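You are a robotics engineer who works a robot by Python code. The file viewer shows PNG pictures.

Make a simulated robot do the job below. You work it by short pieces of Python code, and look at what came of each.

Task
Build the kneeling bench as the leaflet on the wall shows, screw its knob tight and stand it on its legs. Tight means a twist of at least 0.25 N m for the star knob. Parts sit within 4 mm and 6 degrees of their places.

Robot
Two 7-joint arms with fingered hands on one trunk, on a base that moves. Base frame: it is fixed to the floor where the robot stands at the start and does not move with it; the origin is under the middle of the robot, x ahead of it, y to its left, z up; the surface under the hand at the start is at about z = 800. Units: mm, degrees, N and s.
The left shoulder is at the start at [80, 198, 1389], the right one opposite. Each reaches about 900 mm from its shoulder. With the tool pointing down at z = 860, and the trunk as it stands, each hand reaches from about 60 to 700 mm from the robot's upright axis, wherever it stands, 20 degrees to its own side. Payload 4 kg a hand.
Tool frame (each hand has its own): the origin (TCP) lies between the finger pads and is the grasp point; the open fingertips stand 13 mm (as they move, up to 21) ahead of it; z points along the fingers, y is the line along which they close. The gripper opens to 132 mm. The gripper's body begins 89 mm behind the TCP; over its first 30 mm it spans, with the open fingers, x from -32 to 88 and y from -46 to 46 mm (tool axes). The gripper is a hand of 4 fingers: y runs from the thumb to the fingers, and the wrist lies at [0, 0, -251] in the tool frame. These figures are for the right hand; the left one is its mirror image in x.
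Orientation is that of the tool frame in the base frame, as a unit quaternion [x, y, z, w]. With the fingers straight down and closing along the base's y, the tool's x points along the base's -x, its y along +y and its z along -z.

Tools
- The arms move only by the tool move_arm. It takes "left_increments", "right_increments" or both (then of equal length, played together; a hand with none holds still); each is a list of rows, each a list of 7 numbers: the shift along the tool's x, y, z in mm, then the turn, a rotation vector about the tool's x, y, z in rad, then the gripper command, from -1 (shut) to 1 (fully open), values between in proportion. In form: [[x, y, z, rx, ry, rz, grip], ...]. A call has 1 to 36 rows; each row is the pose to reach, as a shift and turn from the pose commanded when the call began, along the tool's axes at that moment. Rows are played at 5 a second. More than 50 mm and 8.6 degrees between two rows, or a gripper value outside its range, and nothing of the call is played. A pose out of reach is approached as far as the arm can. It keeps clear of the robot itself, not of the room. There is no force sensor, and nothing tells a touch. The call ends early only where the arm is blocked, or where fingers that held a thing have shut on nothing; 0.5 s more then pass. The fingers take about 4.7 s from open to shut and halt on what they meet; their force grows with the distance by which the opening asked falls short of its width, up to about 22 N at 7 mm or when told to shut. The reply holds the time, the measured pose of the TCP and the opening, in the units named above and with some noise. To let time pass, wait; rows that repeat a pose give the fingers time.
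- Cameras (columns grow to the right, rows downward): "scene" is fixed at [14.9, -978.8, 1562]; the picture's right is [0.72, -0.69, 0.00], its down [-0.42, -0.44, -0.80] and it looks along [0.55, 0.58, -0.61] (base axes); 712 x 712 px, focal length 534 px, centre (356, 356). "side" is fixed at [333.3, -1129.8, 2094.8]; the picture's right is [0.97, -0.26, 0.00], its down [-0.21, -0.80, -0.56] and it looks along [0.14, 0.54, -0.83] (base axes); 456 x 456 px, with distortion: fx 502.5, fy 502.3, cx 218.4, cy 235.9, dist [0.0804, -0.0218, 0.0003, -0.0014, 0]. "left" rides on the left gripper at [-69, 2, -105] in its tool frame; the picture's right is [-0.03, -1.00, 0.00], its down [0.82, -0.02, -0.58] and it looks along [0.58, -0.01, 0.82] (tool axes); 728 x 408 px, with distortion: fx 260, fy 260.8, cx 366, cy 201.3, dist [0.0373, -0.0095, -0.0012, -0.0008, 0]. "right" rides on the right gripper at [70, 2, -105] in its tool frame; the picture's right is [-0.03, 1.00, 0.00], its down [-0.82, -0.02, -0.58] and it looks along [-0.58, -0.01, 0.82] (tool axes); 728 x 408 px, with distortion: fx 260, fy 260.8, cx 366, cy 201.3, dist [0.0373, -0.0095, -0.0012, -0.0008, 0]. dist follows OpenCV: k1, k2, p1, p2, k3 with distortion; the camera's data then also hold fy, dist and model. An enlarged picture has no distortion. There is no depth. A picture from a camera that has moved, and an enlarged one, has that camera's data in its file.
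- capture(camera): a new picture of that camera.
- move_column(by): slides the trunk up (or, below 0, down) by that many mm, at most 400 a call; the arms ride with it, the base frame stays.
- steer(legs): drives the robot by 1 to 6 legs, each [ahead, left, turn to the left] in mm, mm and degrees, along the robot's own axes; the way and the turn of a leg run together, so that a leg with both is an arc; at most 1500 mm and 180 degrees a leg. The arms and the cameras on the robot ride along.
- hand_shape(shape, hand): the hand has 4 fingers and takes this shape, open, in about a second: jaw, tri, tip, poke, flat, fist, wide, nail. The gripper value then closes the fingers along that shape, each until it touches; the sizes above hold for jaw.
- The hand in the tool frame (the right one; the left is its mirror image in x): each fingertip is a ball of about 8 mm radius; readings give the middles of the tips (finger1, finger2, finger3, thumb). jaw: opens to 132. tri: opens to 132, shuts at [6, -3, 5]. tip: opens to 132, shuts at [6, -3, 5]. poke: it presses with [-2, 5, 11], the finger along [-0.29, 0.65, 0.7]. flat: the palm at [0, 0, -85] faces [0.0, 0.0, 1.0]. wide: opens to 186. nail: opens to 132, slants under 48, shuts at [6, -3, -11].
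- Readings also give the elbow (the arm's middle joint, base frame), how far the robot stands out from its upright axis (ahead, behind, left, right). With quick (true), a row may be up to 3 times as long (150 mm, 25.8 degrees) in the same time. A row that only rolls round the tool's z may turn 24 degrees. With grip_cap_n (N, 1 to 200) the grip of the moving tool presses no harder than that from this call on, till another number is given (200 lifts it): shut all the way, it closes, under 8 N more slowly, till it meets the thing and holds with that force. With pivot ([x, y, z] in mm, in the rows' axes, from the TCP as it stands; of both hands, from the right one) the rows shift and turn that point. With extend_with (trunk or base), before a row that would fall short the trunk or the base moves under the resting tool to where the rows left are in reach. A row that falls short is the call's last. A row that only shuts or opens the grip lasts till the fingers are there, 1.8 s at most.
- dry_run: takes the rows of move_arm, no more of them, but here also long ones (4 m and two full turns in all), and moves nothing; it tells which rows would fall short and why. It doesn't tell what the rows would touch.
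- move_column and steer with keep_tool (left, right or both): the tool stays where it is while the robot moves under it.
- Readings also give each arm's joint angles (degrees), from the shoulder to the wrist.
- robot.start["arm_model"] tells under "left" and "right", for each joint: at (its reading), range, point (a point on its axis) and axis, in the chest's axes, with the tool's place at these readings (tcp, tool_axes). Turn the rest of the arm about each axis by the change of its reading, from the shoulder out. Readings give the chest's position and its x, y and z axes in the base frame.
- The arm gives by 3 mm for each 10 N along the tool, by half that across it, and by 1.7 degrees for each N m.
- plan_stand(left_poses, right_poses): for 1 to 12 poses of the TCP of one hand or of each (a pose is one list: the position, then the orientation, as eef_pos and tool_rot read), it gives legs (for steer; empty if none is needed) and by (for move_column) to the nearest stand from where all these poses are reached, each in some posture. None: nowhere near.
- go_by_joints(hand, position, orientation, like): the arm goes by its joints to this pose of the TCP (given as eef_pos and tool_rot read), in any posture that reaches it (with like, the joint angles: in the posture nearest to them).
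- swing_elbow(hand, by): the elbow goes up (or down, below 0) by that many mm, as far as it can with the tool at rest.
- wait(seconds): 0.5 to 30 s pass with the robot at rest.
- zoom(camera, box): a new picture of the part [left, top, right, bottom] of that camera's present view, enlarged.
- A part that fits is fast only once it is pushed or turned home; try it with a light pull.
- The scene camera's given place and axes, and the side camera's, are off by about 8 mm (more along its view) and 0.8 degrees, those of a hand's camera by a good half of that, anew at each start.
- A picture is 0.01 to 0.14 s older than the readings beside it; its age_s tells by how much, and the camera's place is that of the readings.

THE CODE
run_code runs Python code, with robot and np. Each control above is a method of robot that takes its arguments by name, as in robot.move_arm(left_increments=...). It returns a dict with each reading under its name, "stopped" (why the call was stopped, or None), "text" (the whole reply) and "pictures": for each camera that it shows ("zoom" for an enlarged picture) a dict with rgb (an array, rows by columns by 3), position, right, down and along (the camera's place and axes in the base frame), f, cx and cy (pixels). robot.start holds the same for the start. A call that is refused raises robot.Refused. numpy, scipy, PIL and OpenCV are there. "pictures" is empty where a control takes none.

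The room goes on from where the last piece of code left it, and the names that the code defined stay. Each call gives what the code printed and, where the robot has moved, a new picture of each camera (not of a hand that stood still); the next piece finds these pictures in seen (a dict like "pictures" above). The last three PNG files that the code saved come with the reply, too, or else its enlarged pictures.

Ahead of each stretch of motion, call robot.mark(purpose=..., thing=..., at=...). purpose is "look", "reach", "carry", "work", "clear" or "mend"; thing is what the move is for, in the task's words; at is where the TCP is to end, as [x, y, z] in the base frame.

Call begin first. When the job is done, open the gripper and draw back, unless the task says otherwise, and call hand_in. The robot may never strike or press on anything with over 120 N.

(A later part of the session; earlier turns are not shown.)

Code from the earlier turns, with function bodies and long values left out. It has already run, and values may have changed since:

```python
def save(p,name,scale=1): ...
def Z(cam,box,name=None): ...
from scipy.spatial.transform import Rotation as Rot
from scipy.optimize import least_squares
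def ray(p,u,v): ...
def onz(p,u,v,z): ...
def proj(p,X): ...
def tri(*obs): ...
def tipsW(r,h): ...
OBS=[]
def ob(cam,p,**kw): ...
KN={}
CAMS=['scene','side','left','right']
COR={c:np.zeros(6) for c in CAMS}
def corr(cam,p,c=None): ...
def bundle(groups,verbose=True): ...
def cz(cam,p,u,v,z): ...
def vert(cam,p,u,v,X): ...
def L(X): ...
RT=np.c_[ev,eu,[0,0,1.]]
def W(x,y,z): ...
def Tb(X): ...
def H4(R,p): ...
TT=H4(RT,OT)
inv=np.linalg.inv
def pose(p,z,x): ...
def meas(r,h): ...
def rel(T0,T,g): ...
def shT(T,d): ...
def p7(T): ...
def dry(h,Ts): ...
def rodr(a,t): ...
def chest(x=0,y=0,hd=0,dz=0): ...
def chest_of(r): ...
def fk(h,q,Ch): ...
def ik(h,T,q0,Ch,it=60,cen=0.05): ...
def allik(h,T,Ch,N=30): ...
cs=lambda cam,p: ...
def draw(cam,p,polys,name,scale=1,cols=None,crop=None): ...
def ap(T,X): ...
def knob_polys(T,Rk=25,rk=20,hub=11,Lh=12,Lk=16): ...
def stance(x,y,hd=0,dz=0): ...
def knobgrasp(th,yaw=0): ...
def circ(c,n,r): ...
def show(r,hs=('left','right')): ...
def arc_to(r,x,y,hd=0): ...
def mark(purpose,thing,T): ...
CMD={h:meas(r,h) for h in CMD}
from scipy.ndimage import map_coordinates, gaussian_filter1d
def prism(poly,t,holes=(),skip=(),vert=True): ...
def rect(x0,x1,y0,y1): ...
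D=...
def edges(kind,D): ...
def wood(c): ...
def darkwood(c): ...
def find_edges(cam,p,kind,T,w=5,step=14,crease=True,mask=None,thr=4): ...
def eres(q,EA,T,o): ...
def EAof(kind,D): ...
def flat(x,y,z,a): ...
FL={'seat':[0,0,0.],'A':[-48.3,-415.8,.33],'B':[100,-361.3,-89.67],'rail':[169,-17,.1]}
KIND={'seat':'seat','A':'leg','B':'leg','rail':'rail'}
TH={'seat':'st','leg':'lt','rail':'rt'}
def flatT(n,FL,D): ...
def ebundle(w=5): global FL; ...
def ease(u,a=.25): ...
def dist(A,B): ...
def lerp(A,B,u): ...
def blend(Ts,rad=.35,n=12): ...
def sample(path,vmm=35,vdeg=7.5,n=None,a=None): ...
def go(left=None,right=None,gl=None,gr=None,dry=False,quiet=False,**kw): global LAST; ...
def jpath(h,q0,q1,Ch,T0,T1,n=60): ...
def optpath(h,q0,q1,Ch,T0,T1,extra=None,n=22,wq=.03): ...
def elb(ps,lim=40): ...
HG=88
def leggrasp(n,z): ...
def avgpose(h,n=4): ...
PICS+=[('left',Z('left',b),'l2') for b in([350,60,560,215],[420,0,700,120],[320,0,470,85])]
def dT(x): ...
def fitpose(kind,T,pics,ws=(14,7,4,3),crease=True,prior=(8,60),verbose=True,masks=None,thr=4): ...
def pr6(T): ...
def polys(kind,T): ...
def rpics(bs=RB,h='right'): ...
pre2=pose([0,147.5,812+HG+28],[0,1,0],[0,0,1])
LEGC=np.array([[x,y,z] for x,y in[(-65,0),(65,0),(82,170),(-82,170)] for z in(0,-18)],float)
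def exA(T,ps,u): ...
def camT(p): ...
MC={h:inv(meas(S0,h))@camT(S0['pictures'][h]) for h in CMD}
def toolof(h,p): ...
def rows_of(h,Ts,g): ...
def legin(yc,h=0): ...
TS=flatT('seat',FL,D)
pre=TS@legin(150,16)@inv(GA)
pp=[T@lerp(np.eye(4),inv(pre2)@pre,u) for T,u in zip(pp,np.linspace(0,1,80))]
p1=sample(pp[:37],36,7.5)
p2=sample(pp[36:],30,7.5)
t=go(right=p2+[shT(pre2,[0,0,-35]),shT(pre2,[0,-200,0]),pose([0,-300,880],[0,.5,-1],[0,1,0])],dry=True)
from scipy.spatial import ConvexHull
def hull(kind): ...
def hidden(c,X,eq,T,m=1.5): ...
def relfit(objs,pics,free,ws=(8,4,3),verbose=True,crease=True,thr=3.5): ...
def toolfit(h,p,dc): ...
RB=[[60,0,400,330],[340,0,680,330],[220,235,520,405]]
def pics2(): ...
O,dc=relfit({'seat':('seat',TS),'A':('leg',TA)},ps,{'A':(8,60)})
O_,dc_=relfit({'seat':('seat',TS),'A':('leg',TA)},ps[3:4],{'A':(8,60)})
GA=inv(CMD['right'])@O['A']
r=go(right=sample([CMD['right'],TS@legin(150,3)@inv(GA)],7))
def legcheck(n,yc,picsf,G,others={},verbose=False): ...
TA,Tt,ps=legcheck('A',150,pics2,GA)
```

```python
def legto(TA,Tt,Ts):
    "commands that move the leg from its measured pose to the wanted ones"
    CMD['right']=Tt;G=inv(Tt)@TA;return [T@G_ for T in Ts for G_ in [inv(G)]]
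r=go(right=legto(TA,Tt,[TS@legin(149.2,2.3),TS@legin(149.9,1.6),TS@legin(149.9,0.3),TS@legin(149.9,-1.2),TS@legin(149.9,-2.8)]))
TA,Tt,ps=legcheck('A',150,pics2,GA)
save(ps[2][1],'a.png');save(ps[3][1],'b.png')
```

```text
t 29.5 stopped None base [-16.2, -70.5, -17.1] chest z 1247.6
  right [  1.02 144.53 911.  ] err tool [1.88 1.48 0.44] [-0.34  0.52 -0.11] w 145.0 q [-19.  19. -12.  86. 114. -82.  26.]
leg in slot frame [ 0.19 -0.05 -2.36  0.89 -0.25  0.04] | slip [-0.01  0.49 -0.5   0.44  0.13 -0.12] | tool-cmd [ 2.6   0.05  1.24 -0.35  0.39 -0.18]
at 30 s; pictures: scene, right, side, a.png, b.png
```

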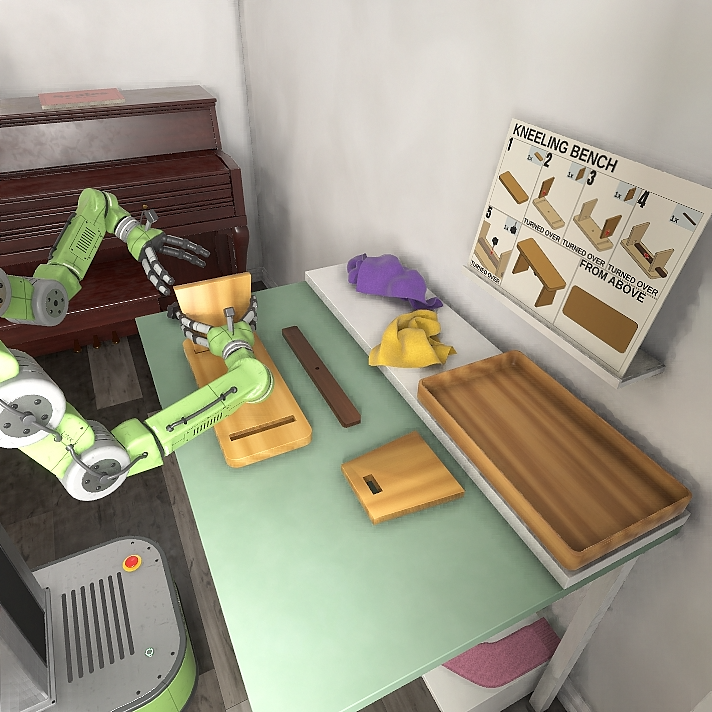

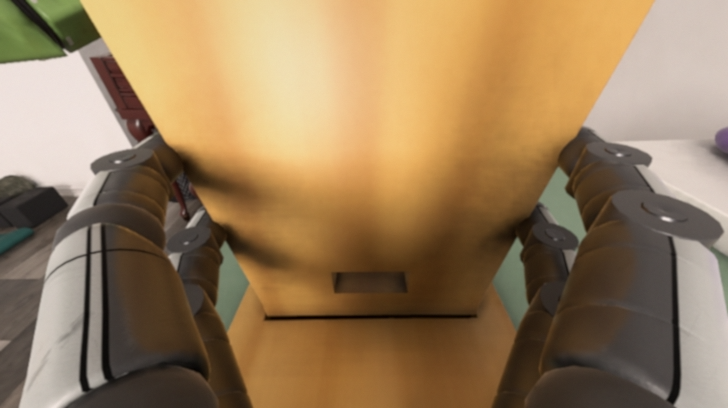

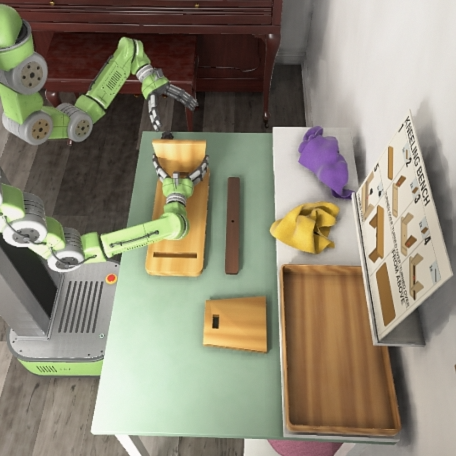

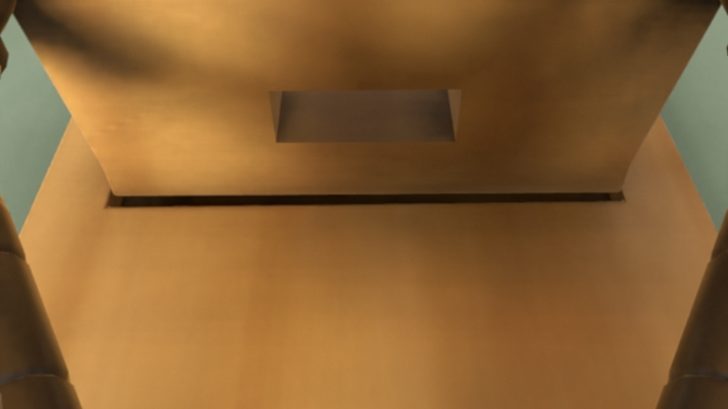

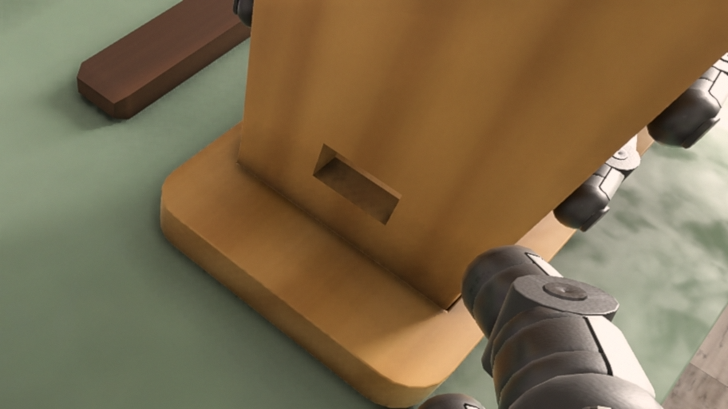

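```python
c=CMD['right']
r=go(right=[shT(c,d) for d in([0,-.3,1.2],[0,-1,1.5],[0,-1.8,1.5],[0,-2.6,1.4],[0,-3.3,1.0],[0,-3.5,0.])])
TA,Tt,ps=legcheck('A',150,pics2,GA)
save(ps[2][1],'a.png');save(ps[3][1],'b.png')
```

```text
t 31.8 stopped None base [-16.2, -70.5, -17.1] chest z 1247.5
  right [  1.29 141.78 908.7 ] err tool [-0.43  1.74  1.15] [-0.32  0.41 -0.13] w 145.0 q [-18.  19. -12.  86. 114. -83.  26.]
leg in slot frame [ 0.35 -2.78  0.13  1.05 -0.01  0.03] | slip [ 0.08  0.33 -0.96  0.75  0.21 -0.08] | tool-cmd [ 0.01  0.19  1.96 -0.18  0.25 -0.12]
at 32 s; pictures: scene, side, a.png, b.png
```

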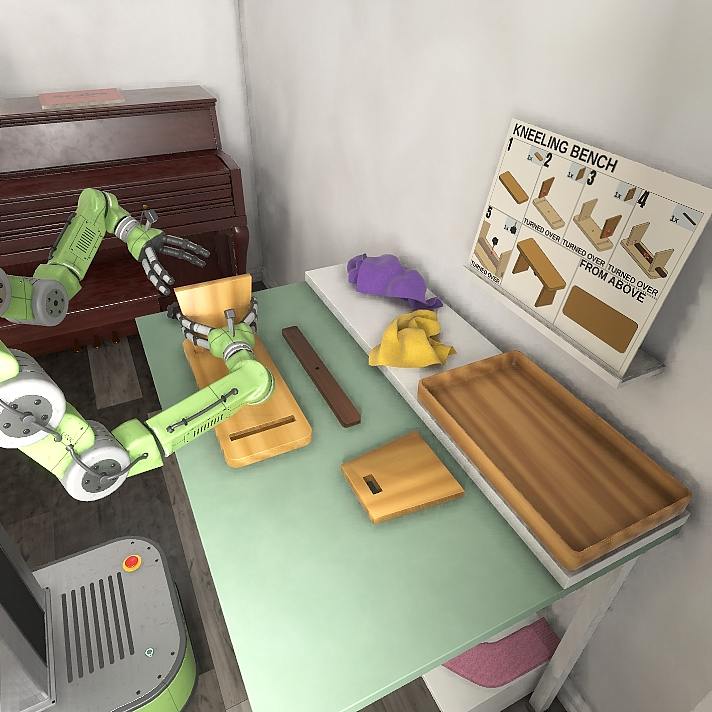

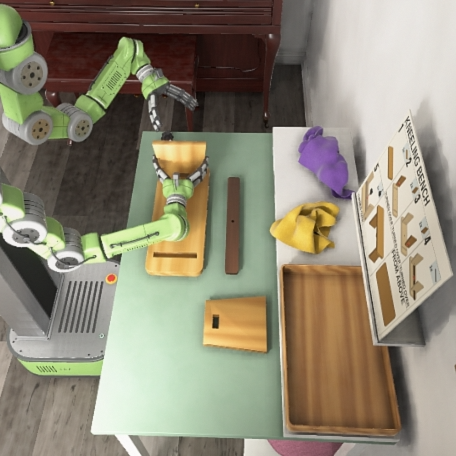

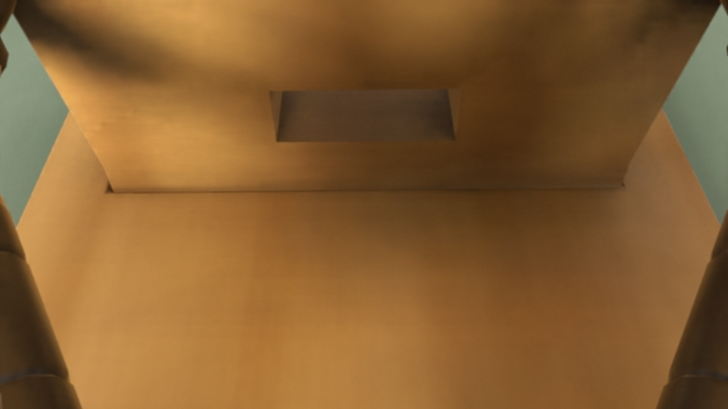

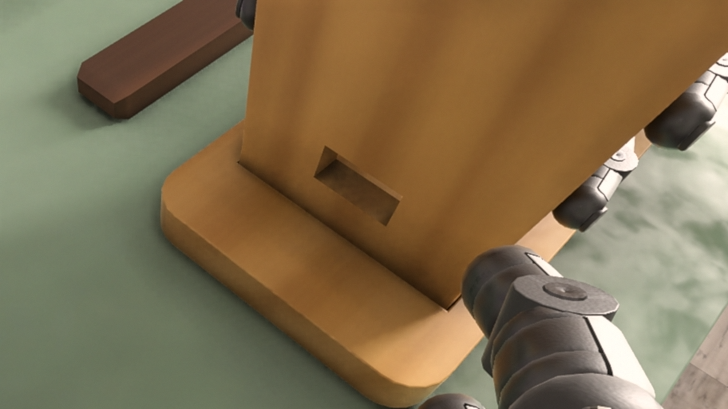

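```python
Ts=legto(TA,Tt,[TS@legin(149.7,h) for h in(-4,-6,-8,-10,-12,-13.5)])
mark('work','first leg',Ts[3])
r=go(right=Ts)
TA,Tt,ps=legcheck('A',150,pics2,GA)
save(ps[2][1],'a.png');save(ps[3][1],'b.png')
```

```text
t 33.2 stopped None base [-16.2, -70.5, -17.1] chest z 1247.6
  right [  1.2 142.7 902.1] err tool [ 3.77  1.78 -1.35] [ 0.19  0.52 -0.03] w 145.0 q [-18.  19. -13.  85. 114. -83.  25.]
leg in slot frame [ 0.45 -8.84  0.18  0.84  0.03  0.05] | slip [-0.03  0.56 -1.84  1.28  0.22 -0.15] | tool-cmd [ 4.47  0.36 -1.22  0.03  0.31 -0.13]
at 33 s; pictures: scene, right, side, a.png, b.png
```

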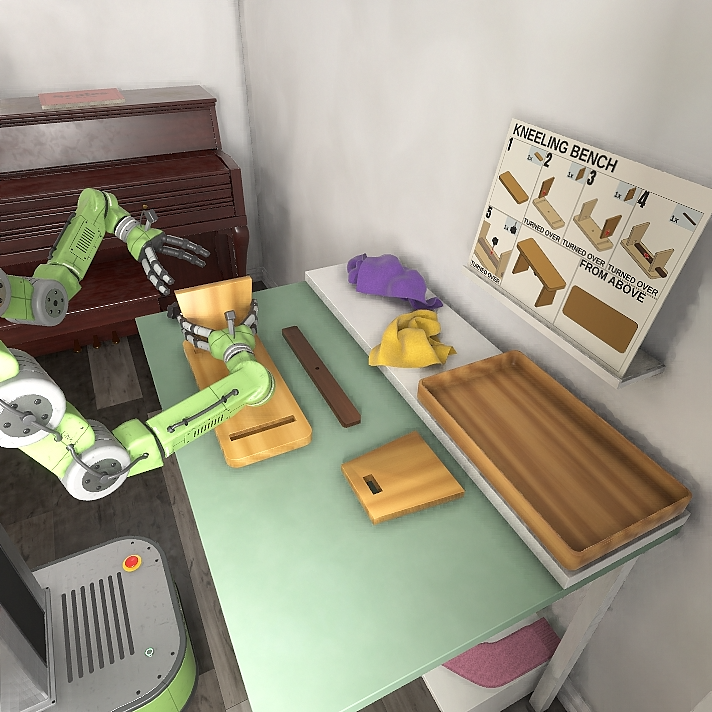

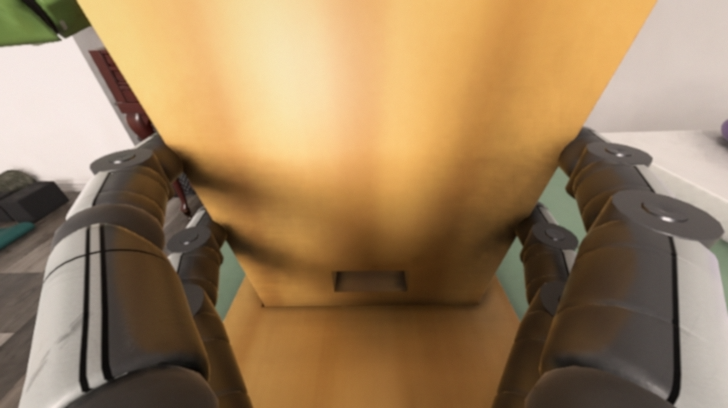

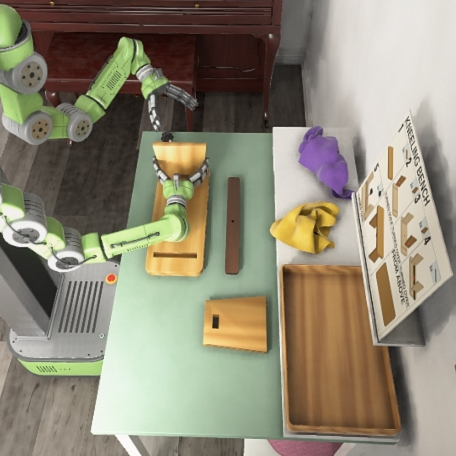

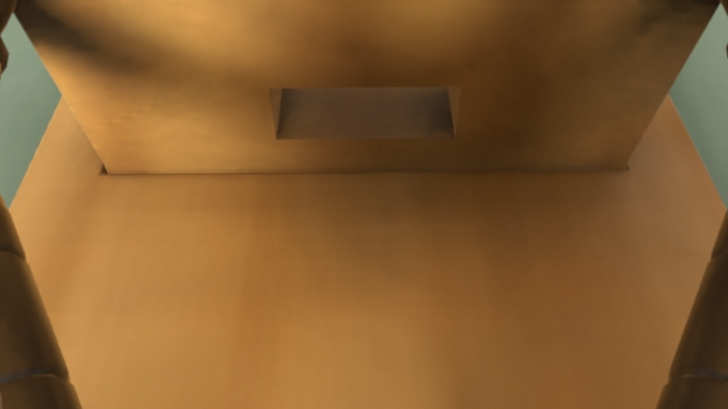

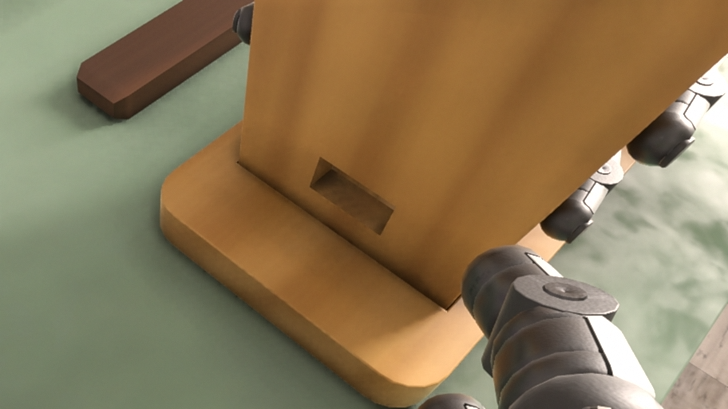

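```python
def wallprof(cam,p,T,y,xs,zs):
    q=corr(cam,p);im=p['rgb'].astype(float).mean(2)
    return np.array([map_coordinates(im,(proj(q,ap(T,[[x,y,z] for x in xs]))-.5).T[::-1],order=1).mean() for z in zs])
zz=np.arange(2,-15,-.5)
z1=Z('scene',[220,385,339,470]);z2=Z('side',[140,220,216,296])
l2=[p for c,p,s in PICS if s=='l2'][0]
print(np.c_[zz,wallprof('scene',z1,TS,-140.55,np.arange(-50,50),zz),wallprof('side',z2,TS,-140.55,np.arange(-50,50),zz),wallprof('left',l2,TS,140.55,np.arange(-40,50),zz)].round(1))
save(z1,'a.png');save(l2,'b.png')
```

```text
[[  2.  176.1 190.1 141.4]
 [  1.5 198.6 188.  122.9]
 [  1.  192.8 170.4 101.2]
 [  0.5 157.9 148.1  85.5]
 [  0.  143.3 132.3  72.1]
 [ -0.5 144.1 126.5  65.6]
 [ -1.  140.  125.5  64.1]
 [ -1.5 134.2 124.   62.4]
 [ -2.  130.4 120.6  60.8]
 [ -2.5 127.  116.3  59.7]
 [ -3.  123.3 111.8  58.8]
 [ -3.5 119.1 107.6  58. ]
 [ -4.  114.5 104.2  56.5]
 [ -4.5 111.2 101.8  54.9]
 [ -5.  107.9  99.9  53.1]
 [ -5.5 104.7  97.3  51.3]
 [ -6.  101.9  95.1  49.7]
 [ -6.5  97.7  98.7  48.4]
 [ -7.  108.1 112.9  47.3]
 [ -7.5 135.1 128.   47. ]
 [ -8.  116.8 125.8  48.9]
 [ -8.5  95.6 108.   54. ]
 [ -9.   91.1  90.5  61.6]
 [ -9.5  93.7  82.5  65.8]
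 [-10.   94.5  82.3  66.5]
 [-10.5  96.3  83.9  67.3]
 [-11.   97.4  84.8  69. ]
 [-11.5  97.7  85.4  70.9]
 [-12.   97.1  86.4  72.6]
 [-12.5  96.5  87.6  74. ]
 [-13.   95.7  88.6  75.3]
 [-13.5  94.5  89.3  76.4]
 [-14.   92.9  89.5  77.5]
 [-14.5  92.   89.4  78.4]]
at 33 s; pictures: a.png, b.png
```

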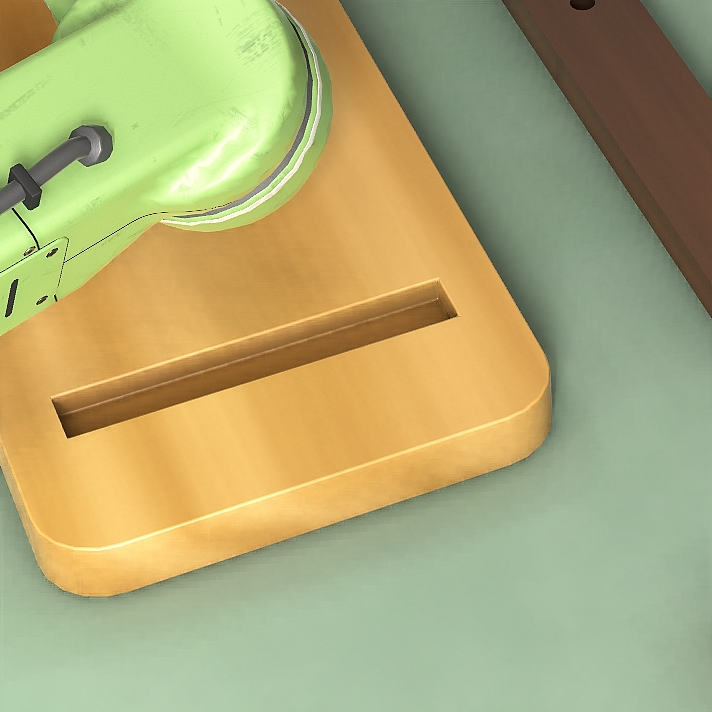

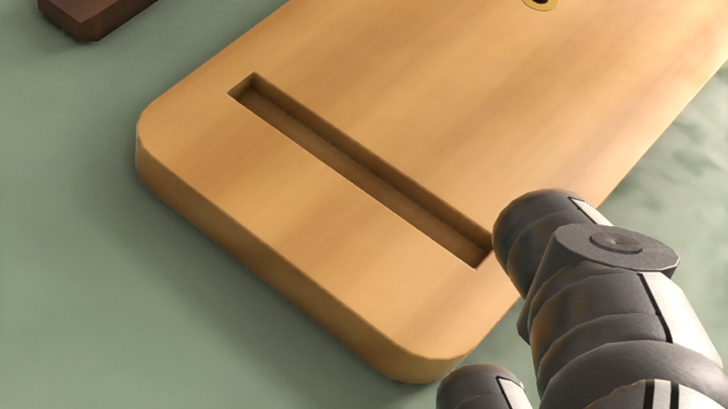

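```python
fx=[(c,p) for c,p,s in PICS if s is None]
TS=fitpose('seat',TS,fx+[('scene',z1),('side',z2)]+[(c,p) for c,p,s in PICS if s in('l1','l2','r0','l0')],ws=(6,3));print(pr6(inv(TT)@TS))
TA,Tt,ps=legcheck('A',150,pics2,GA)
c=CMD['right']
r=go(right=[shT(c,[0,.8,2.5]),shT(c,[0,1,5]),shT(c,[0,1,6.5])])
ps=pics2()+[('scene',Z('scene',[215,375,335,480]))]
O,dc=relfit({'seat':('seat',TS),'A':('leg',TA)},ps,{'A':(8,60),'seat':(3,20)},verbose=False)
print('seat',pr6(inv(TS)@O['seat']),'leg',pr6(inv(O['seat']@legin(150))@O['A']))
save(ps[2][1],'a.png');save(ps[3][1],'b.png')
```

```text
fit seat [90, 100, 33, 127, 30, 59, 71, 46, 104, 80, 75, 58, 38, 42, 37, 102, 14, 95, 109, 18, 103, 98, 28] med 0.33 sd [0.03 0.03 0.03] [0.01 0.04 0.01]
[ -0.49  -3.17 823.05  -0.08  -0.05  -0.16]
leg in slot frame [ 0.46 -8.9   0.14  0.97  0.04  0.03] | slip [-0.04  0.52 -1.86  1.29  0.18 -0.14] | tool-cmd [ 4.9   0.25 -1.44  0.03  0.34 -0.14]
t 34.3 stopped None base [-16.2, -70.5, -17.0] chest z 1247.4
  right [ -0.26 142.64 904.5 ] err tool [-0.33  0.32 -2.43] [-0.03  0.2  -0.2 ] w 145.0 q [-18.  19. -12.  86. 113. -83.  26.]
seat [ 0.42  2.76 -2.16  0.18  0.11  0.07] leg [-0.5  -6.94  0.6   0.12  0.06  0.32]
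at 34 s; pictures: scene, right, side, a.png, b.png
```

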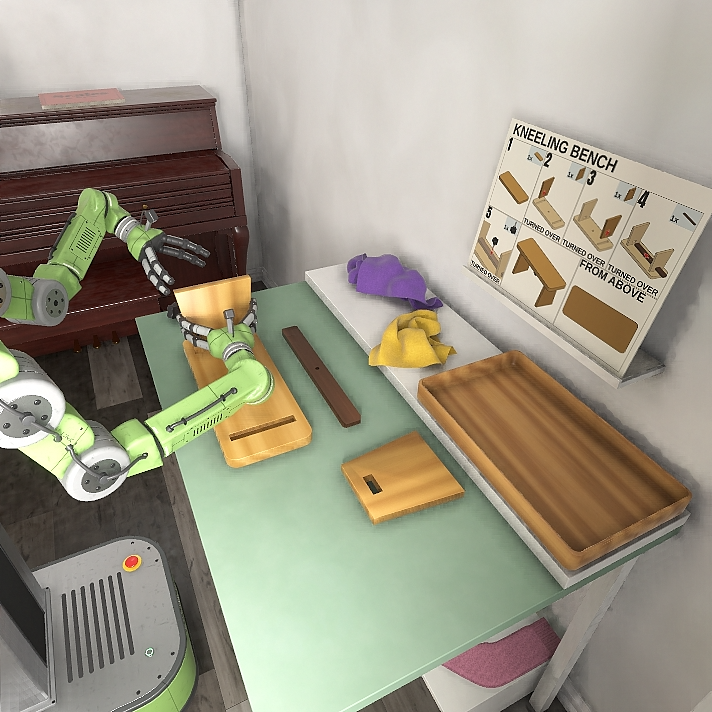

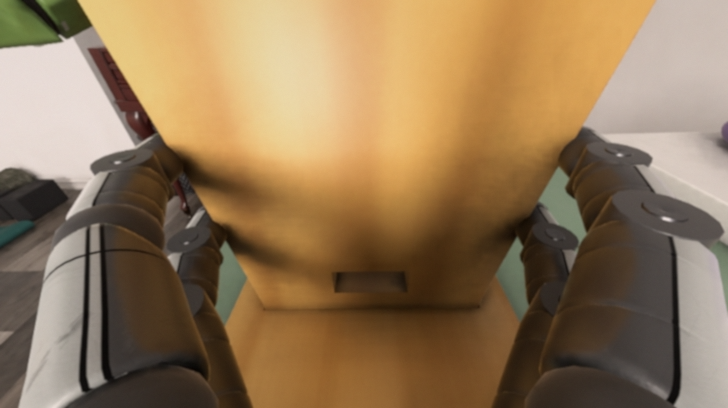

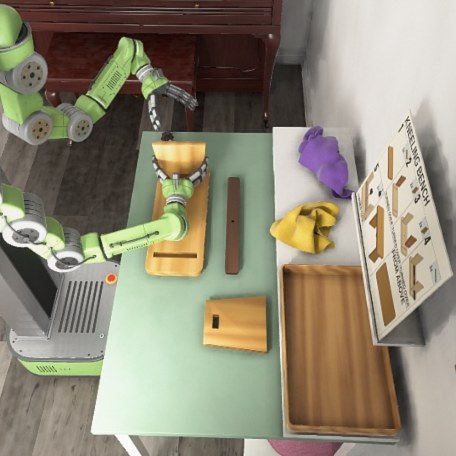

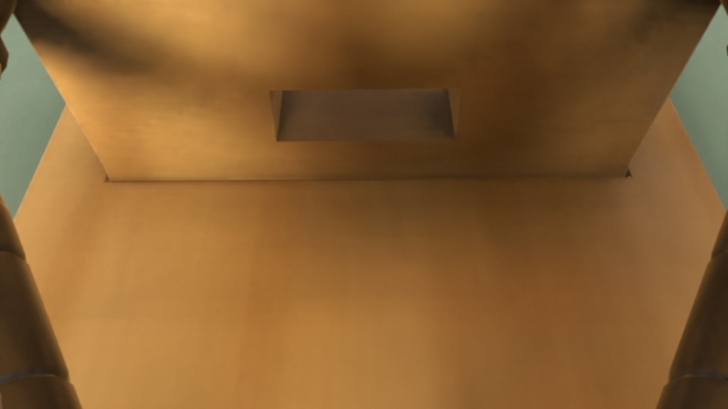

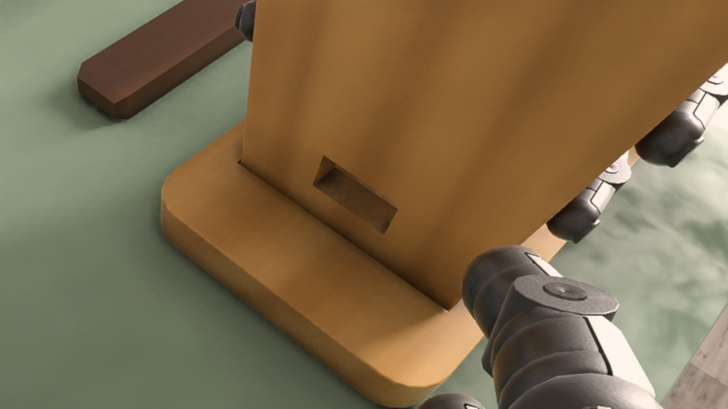

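```python
def ebundle(w=5,dk=('st','lt','zt','sa','sb1','sb2','lw0','lw1','lh','ww','w0','w1')):
    global FL
    EO=[]
    for cam,p,shot in PICS:
        for n in FL:
            if (shot,n) in SKIP:continue
            o=find_edges(cam,p,KIND[n],flatT(n,FL,D),w)
            if len(o)>3:EO.append((cam,p,shot,n,o))
    shots=sorted({e[2] for e in EO if e[2]});fn=list(FL)
    sc6=np.array([1,1,1,.001,.001,.001])
    x0=np.r_[np.concatenate([COR[c]/sc6 for c in CAMS]),np.zeros(6*len(shots)),[D[k] for k in dk],np.concatenate([FL[n] for n in fn])]
    def un(x):
        C={c:x[6*i:6*i+6]*sc6 for i,c in enumerate(CAMS)};j=24
        Sx={s:x[j+6*i:j+6*i+6]*sc6 for i,s in enumerate(shots)};Sx[None]=np.zeros(6);j+=6*len(shots)
        Dd=dict(D);Dd.update(zip(dk,x[j:j+len(dk)]));j+=len(dk)
        return C,Sx,Dd,{n:x[j+3*i:j+3*i+3] for i,n in enumerate(fn)}
    def res(x,parts=False):
        C,Sx,Dd,F=un(x);EA={k:EAof(k,Dd) for k in TH};r=[]
        for cam,p,shot,n,o in EO: r.append(eres(corr(cam,p,C[cam]+Sx[shot]),EA[KIND[n]],flatT(n,F,Dd),o))
        if parts:return r
        r=np.concatenate(r);r=[np.sign(r)*np.sqrt(np.log1p((r/.6)**2))*.6]
        for cam,p,n,uv in OBS:
            if n in KN:r.append((proj(corr(cam,p,C[cam]),KN[n])[0]-uv)/4)
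        for c in CAMS:
            s=1 if c in('scene','side') else .55
            r+=[C[c][:3]/(np.array([5,5,10])*s),C[c][3:]/(np.radians(.5)*s)]
        for s in shots:r.append(Sx[s]/[.7,.7,.7,.002,.002,.002])
        return np.concatenate(r)
    s=least_squares(res,x0,max_nfev=25);C,Sx,Dd,FL=un(s.x);COR.update(C);D.update(Dd)
    return s,Sx,[(e[0],e[2],e[3],len(r),round(float(np.median(np.abs(r))),2)) for e,r in zip(EO,res(s.x,True))]
SKIP={(None,'x')}
PICS=[e for i,e in enumerate(PICS) if not(e[2]=='l2' and False)]
s,Sx,rep=ebundle(4)
print({k:round(float(v),2) for k,v in D.items()});print(FL)
for c in CAMS: print(c,COR[c][:3],np.degrees(COR[c][3:]))
TS=flatT('seat',FL,D)
def slotpolys(T,sg,d): 
    c=np.array(rect(-D['sa'],D['sa'],sg*D['sb1'],sg*D['sb2']));c=np.r_[c,c[:1]]
    return ap(T,np.c_[c,np.full(5,-d)])
zz=np.arange(1.5,-12,-.5)
print(np.c_[zz,wallprof('scene',z1,TS,-D['sb1'],np.arange(-50,50),zz),wallprof('side',z2,TS,-D['sb1'],np.arange(-50,50),zz),wallprof('left',l2,TS,D['sb1'],np.arange(-40,50),zz)].round(1))
draw('left',l2,[slotpolys(TS,1,0)[i:i+1] for i in range(4)]+[slotpolys(TS,1,9)[i:i+1] for i in range(4)],'a.png',6,crop=(1300,380,2000,800))
draw('scene',z1,[slotpolys(TS,-1,0)[i:i+1] for i in range(4)]+[slotpolys(TS,-1,9)[i:i+1] for i in range(4)],'b.png',6,crop=(2200,1600,2900,2050))
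```

```text
{'sx': 85.0, 'sy': 210.0, 'st': 20.74, 'sa': 65.51, 'sb1': 140.51, 'sb2': 159.6, 'lw0': 64.83, 'lw1': 81.9, 'lh': 169.72, 'lt': 17.06, 'ww': 21.0, 'w0': 22.15, 'w1': 40.1, 'rw': 20.0, 'rl': 185.0, 'rt': 16.0, 'zt': 802.1}
{'seat': array([-0.2 , -2.81, -0.11]), 'A': array([ -49.05, -417.5 ,    0.1 ]), 'B': array([  99.03, -363.18,  -89.74])}
scene [-11.65  -6.5    5.86] [ 0.11  1.12 -0.59]
side [ 2.15 -2.09 -1.57] [ 0.21 -0.22  1.31]
left [ 1.63  3.72 -1.52] [0.3  0.06 0.05]
right [-1.74  1.54  7.7 ] [-0.16 -0.12 -0.53]
[[  1.5 161.6 178.5 133.4]
 [  1.  190.6 190.6 110.8]
 [  0.5 199.9 187.1  92.6]
 [  0.  176.8 168.7  78.1]
 [ -0.5 145.7 146.6  67.6]
 [ -1.  144.2 131.5  64.7]
 [ -1.5 143.  126.4  63.3]
 [ -2.  136.9 125.5  61.5]
 [ -2.5 132.2 123.9  60.2]
 [ -3.  128.8 120.4  59.3]
 [ -3.5 125.3 116.   58.4]
 [ -4.  121.4 111.5  57.3]
 [ -4.5 116.9 107.4  55.7]
 [ -5.  112.8 104.   54. ]
 [ -5.5 109.7 101.7  52.2]
 [ -6.  106.3  99.8  50.6]
 [ -6.5 103.3  97.2  49. ]
 [ -7.  100.4  95.1  47.9]
 [ -7.5  97.9  99.   47. ]
 [ -8.  123.8 113.5  47.7]
 [ -8.5 131.1 128.2  50.9]
 [ -9.  105.9 125.5  57.7]
 [ -9.5  90.6 107.6  64.3]
 [-10.   92.9  90.3  66.4]
 [-10.5  93.9  82.5  66.8]
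 [-11.   95.3  82.4  68.1]
 [-11.5  96.9  83.9  69.9]]
at 34 s; pictures: a.png, b.png
```

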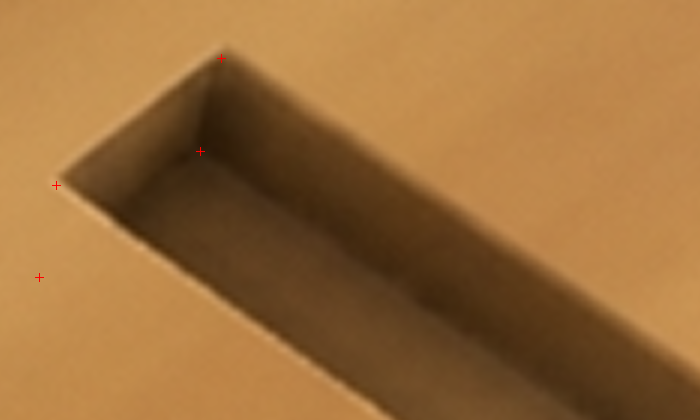

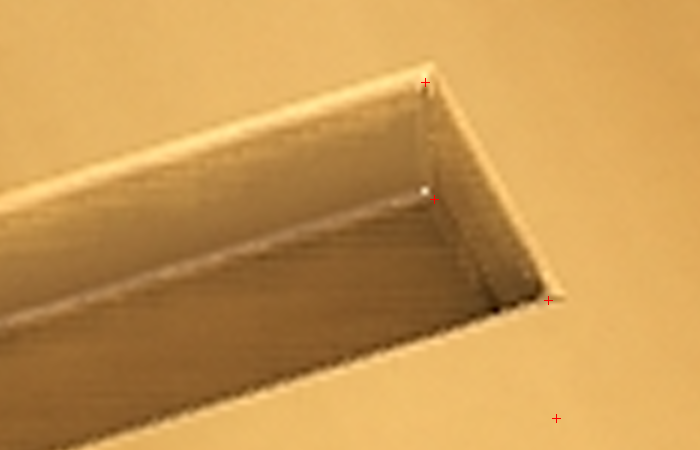

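```python
D['lt']=17.4
TA,Tt,ps=legcheck('A',150,pics2,GA)
Ts=legto(TA,Tt,[TS@legin(150,h) for h in(-9,-11.5,-14,-16,-17.5)])
r=go(right=Ts)
TA,Tt,ps=legcheck('A',150,pics2,GA)
save(ps[2][1],'a.png');save(ps[3][1],'b.png')
```

```text
leg in slot frame [-0.49 -6.63  0.45  0.11  0.08  0.27] | slip [-0.14  0.75 -0.52  0.84  0.23 -0.07] | tool-cmd [ 0.37 -0.64 -0.25  0.06  0.01 -0.26]
t 35.4 stopped None base [-16.3, -70.5, -17.0] chest z 1247.4
  right [  2.37 143.29 902.4 ] err tool [ 8.07  2.69 -2.13] [-0.09  0.53  0.13] w 145.0 q [-18.  20. -12.  84. 114. -83.  25.]
leg in slot frame [ 0.51 -8.59  0.34  0.    0.11  0.  ] | slip [-0.28  1.02 -0.05  0.53  0.18 -0.05] | tool-cmd [ 8.67  0.69 -0.35  0.16  0.31  0.03]
at 35 s; pictures: scene, right, side, a.png, b.png
```

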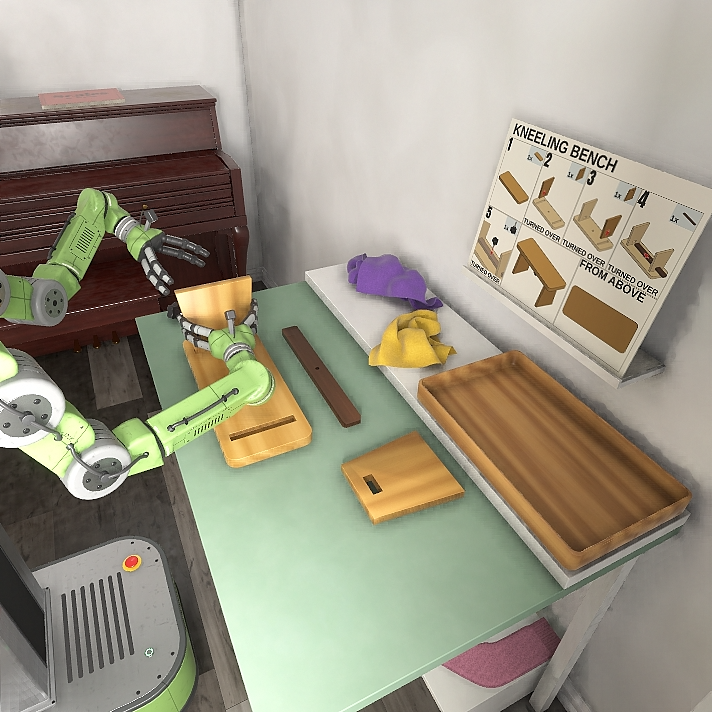

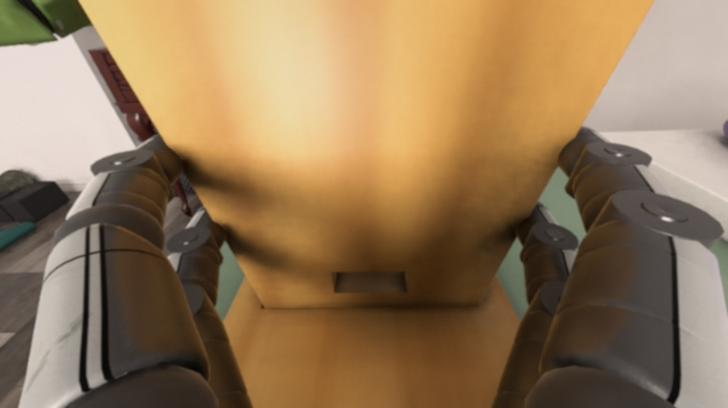

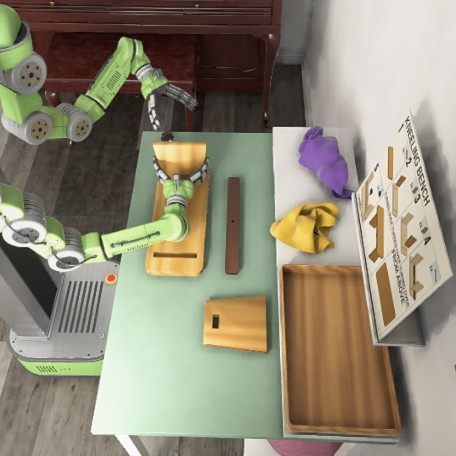

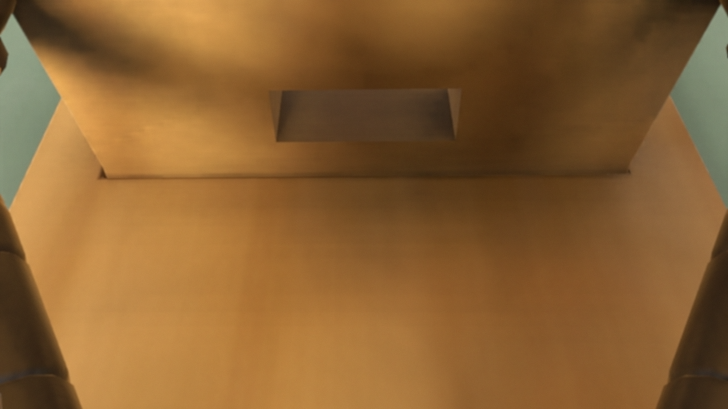

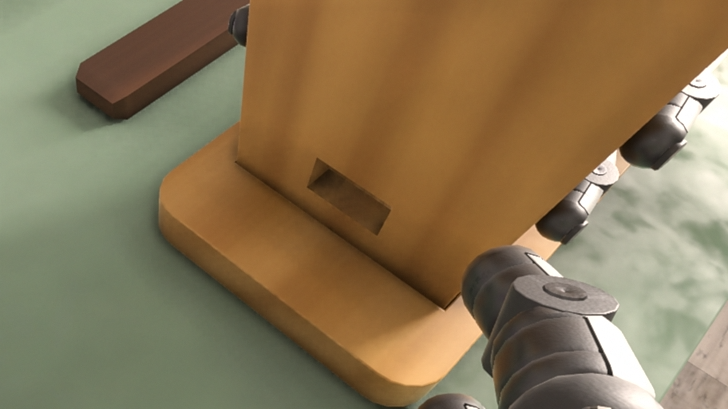

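```python
c=shT(CMD['right'],[0,0,8])
mark('clear','first leg',shT(c,[0,-60,8]))
r=go(right=[shT(c,[0,0,-4]),c,c],gr=[-1,-1,.8])
hovB=leggrasp('B',850)
way=blend([CMD['right'],shT(c,[0,-90,12]),leggrasp('B',915),hovB],[(.6,.25),(.25,.8)])
pr=sample(way,38,7.5);t=go(right=pr+[leggrasp('B',811)],dry=True);print(len(pr),t)
if t.startswith('every') and r['right_gripper_width']>160:
    mark('reach','second leg',leggrasp('B',811))
    r=go(right=pr)
    ps=rpics([[100,0,400,300],[340,0,640,300],[220,160,520,330]])
    TB=fitpose('leg',flatT('B',FL,D),ps);print(pr6(inv(flatT('B',FL,D))@TB));print('in hand',(inv(toolof('right',ps[0][1]))@TB))
    ps=[('left',Z('left',[360,20,560,205])),('scene',Z('scene',[165,265,285,385])),('side',Z('side',[140,125,220,205])),('scene',Z('scene',[200,360,320,480]))]
    O,dc=relfit({'seat':('seat',TS),'A':('leg',TA)},ps,{'A':(8,60)});TA=O['A'];print(pr6(inv(TS@legin(150))@TA))
    save(ps[1][1],'a.png')
```

```text
t 37.8 stopped None base [-16.2, -70.5, -17.1] chest z 1246.5
  right [  0.86 144.69 902.6 ] err tool [ 0.28  1.16 -0.75] [0.09 0.1  0.23] w 167.8 q [-19.  19. -12.  85. 113. -83.  26.]
21 every row is in reach
t 43.3 stopped None base [-16.2, -70.5, -17.1] chest z 1247.1
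  right [ 189.03 -365.27  844.9 ] err tool [2.  2.5 5.1] [ 0.3  -0.28  0.06] w 167.5 q [  12.   55.   -5.   52.   46. -128.  124.]
  fit leg [60, 59, 73] med 0.14 sd [0.11 0.18 0.17] [0.08 0.12 0.07]
[-0.98 -0.37 -0.74  0.24 -0.15 -0.01]
in hand [[  0.     1.    -0.01 -88.81]
 [  1.    -0.    -0.01  -2.84]
 [ -0.01  -0.01  -1.    26.99]
 [  0.     0.     0.     1.  ]]
   [('left', 'seat', 53, 0.09), ('left', 'A', 59, 0.15), ('scene', 'seat', 24, 0.09), ('scene', 'A', 162, 0.15), ('side', 'seat', 32, 0.14), ('side', 'A', 113, 0.25), ('scene', 'seat', 121, 0.1)]
   d left [ 0.28  0.5  -1.13] [0.11 0.04 0.01]
   d scene [ 0.03 -0.03 -0.05] [-0.   -0.01 -0.01]
   d side [-0.07  0.01 -0.04] [-0.   -0.01 -0.  ]
[ 0.49 -8.22  0.29 -0.1   0.05  0.01]
at 43 s; pictures: scene, right, side, a.png
```

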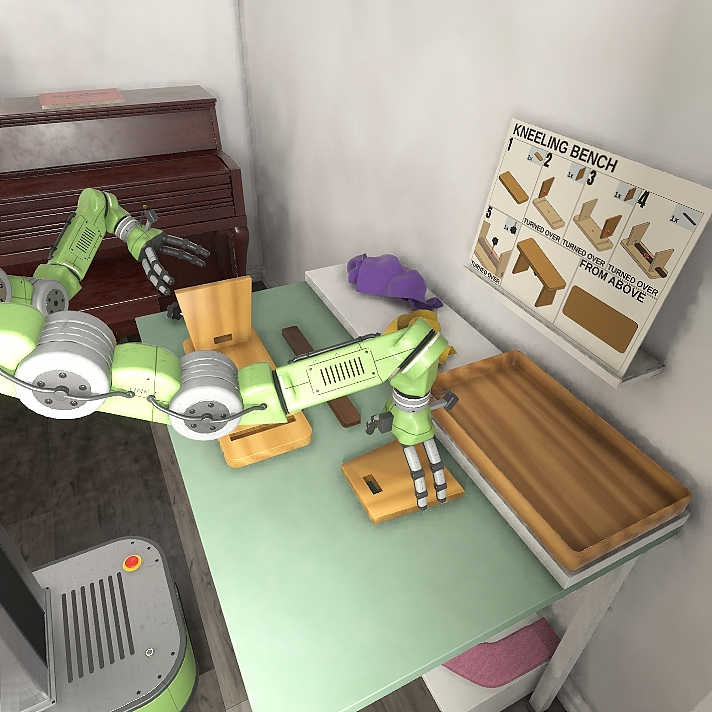

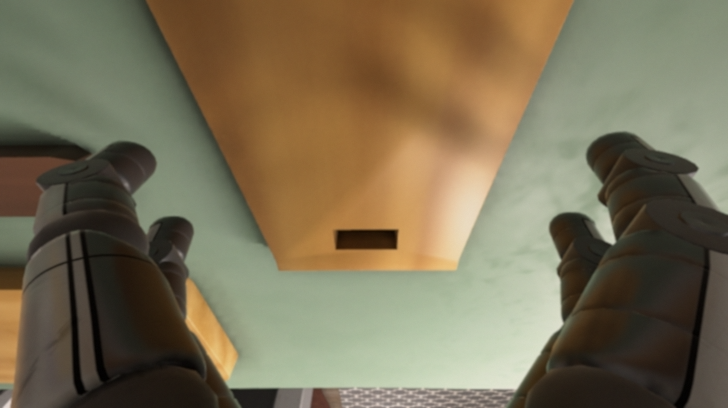

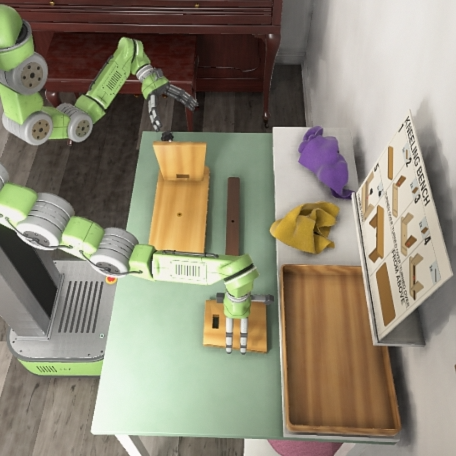

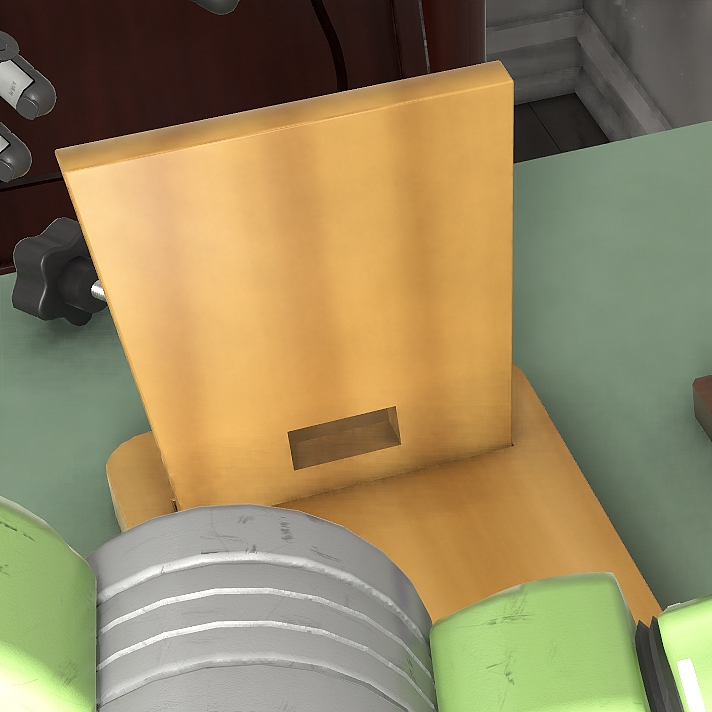

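```python
zr=Z('right',[220,160,520,330]);Tt=toolof('right',zr);CMD['right']=Tt
pB=ap(TB,[0,HG,-7.3])[0]
g=pose(Tb(pB),[0,0,-1],flatT('B',FL,D)[:3,1]@RT);print(Tb(pB))
r=go(right=sample([Tt,g],16))
if not r['stopped'] and dist(meas(r,'right'),g)[0]<4:
    r=go(right=[g,g],gr=-1);print(Tb(tipsW(r,'right')))
    ps=rpics(RB);TB=fitpose('leg',TB,ps);GB=inv(toolof('right',ps[0][1]))@TB;print(GB)
    pre=TS@legin(-150,14)@inv(GB)
    c=CMD['right'];mid=lerp(c,pre,.5);mid[:3,3]=W(80,-285,935)
    way=blend([c,shT(c,[0,0,60]),mid,shT(pre,[0,-5,14]),pre],[(.6,.4),(.5,.5),(.3,.8)])
    pr=sample(way,30,7);print(len(pr),go(right=pr+[shT(pre,[0,0,-32])],dry=True))
    for T in pr[::2]:
        cc=Tb(ap(T@GB,LEGC));print(Tb(T[:3,3]).round(),cc.min(0).round(),cc.max(0).round(),Tb(ap(T,[0,0,-251])).round())
```

```text
[ 186.68 -361.83  811.82]
t 44.6 stopped None base [-16.2, -70.5, -17.1] chest z 1247.1
  right [ 185.48 -361.17  812.5 ] err tool [-1.2  -0.67 -0.68] [-0.    0.    0.06] w 167.5 q [  12.   54.   -7.   50.   41. -120.  120.]
t 46.3 stopped None base [-16.2, -70.5, -17.1] chest z 1246.9
  right [ 186.24 -360.92  812.8 ] err tool [-0.44 -0.91 -0.98] [0.02 0.11 0.06] w 142.5 q [  12.   54.   -6.   50.   41. -120.  120.]
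[[ 204.22 -441.26  811.51]
 [ 168.71 -437.98  809.64]
 [ 168.48 -283.68  809.69]
 [ 203.66 -279.86  812.56]]
  fit leg [61, 62, 66] med 0.24 sd [0.11 0.17 0.12] [0.05 0.1  0.06]
[[  0.01   1.    -0.   -87.08]
 [  1.    -0.01  -0.01   0.51]
 [ -0.01  -0.    -1.    -5.68]
 [  0.     0.     0.     1.  ]]
21 every row is in reach
[ 187. -362.  818.] [  99. -443.  805.] [ 271. -279.  824.] [[ 187. -362. 1069.]]
[ 180. -357.  862.] [  90. -435.  845.] [ 267. -271.  874.] [[ 171. -367. 1113.]]
[ 155. -339.  890.] [  57. -418.  851.] [ 254. -243.  924.] [[ 115. -387. 1133.]]
[ 130. -321.  905.] [  27. -404.  847.] [ 237. -221.  960.] [[  67. -410. 1131.]]
[ 106. -302.  918.] [   1. -384.  843.] [ 219. -203.  991.] [[  29. -431. 1118.]]
[  84. -279.  927.] [ -20. -356.  840.] [ 198. -188. 1013.] [[   1. -447. 1095.]]
[  62. -255.  933.] [ -36. -320.  838.] [ 174. -176. 1028.] [[ -15. -454. 1064.]]
[  43. -227.  936.] [ -48. -278.  837.] [ 149. -165. 1034.] [[ -20. -453. 1026.]]
[  24. -198.  937.] [ -57. -231.  840.] [ 121. -157. 1032.] [[ -16. -441.  986.]]
[   6. -169.  935.] [ -73. -181.  845.] [  91. -149. 1021.] [[  -4. -419.  946.]]
[  -0. -156.  924.] [ -82. -162.  837.] [  82. -143. 1007.] [[   0. -407.  924.]]
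at 46 s; pictures: scene, right, side, 186_zoom.png, 187_zoom.png, 188_zoom.png
```

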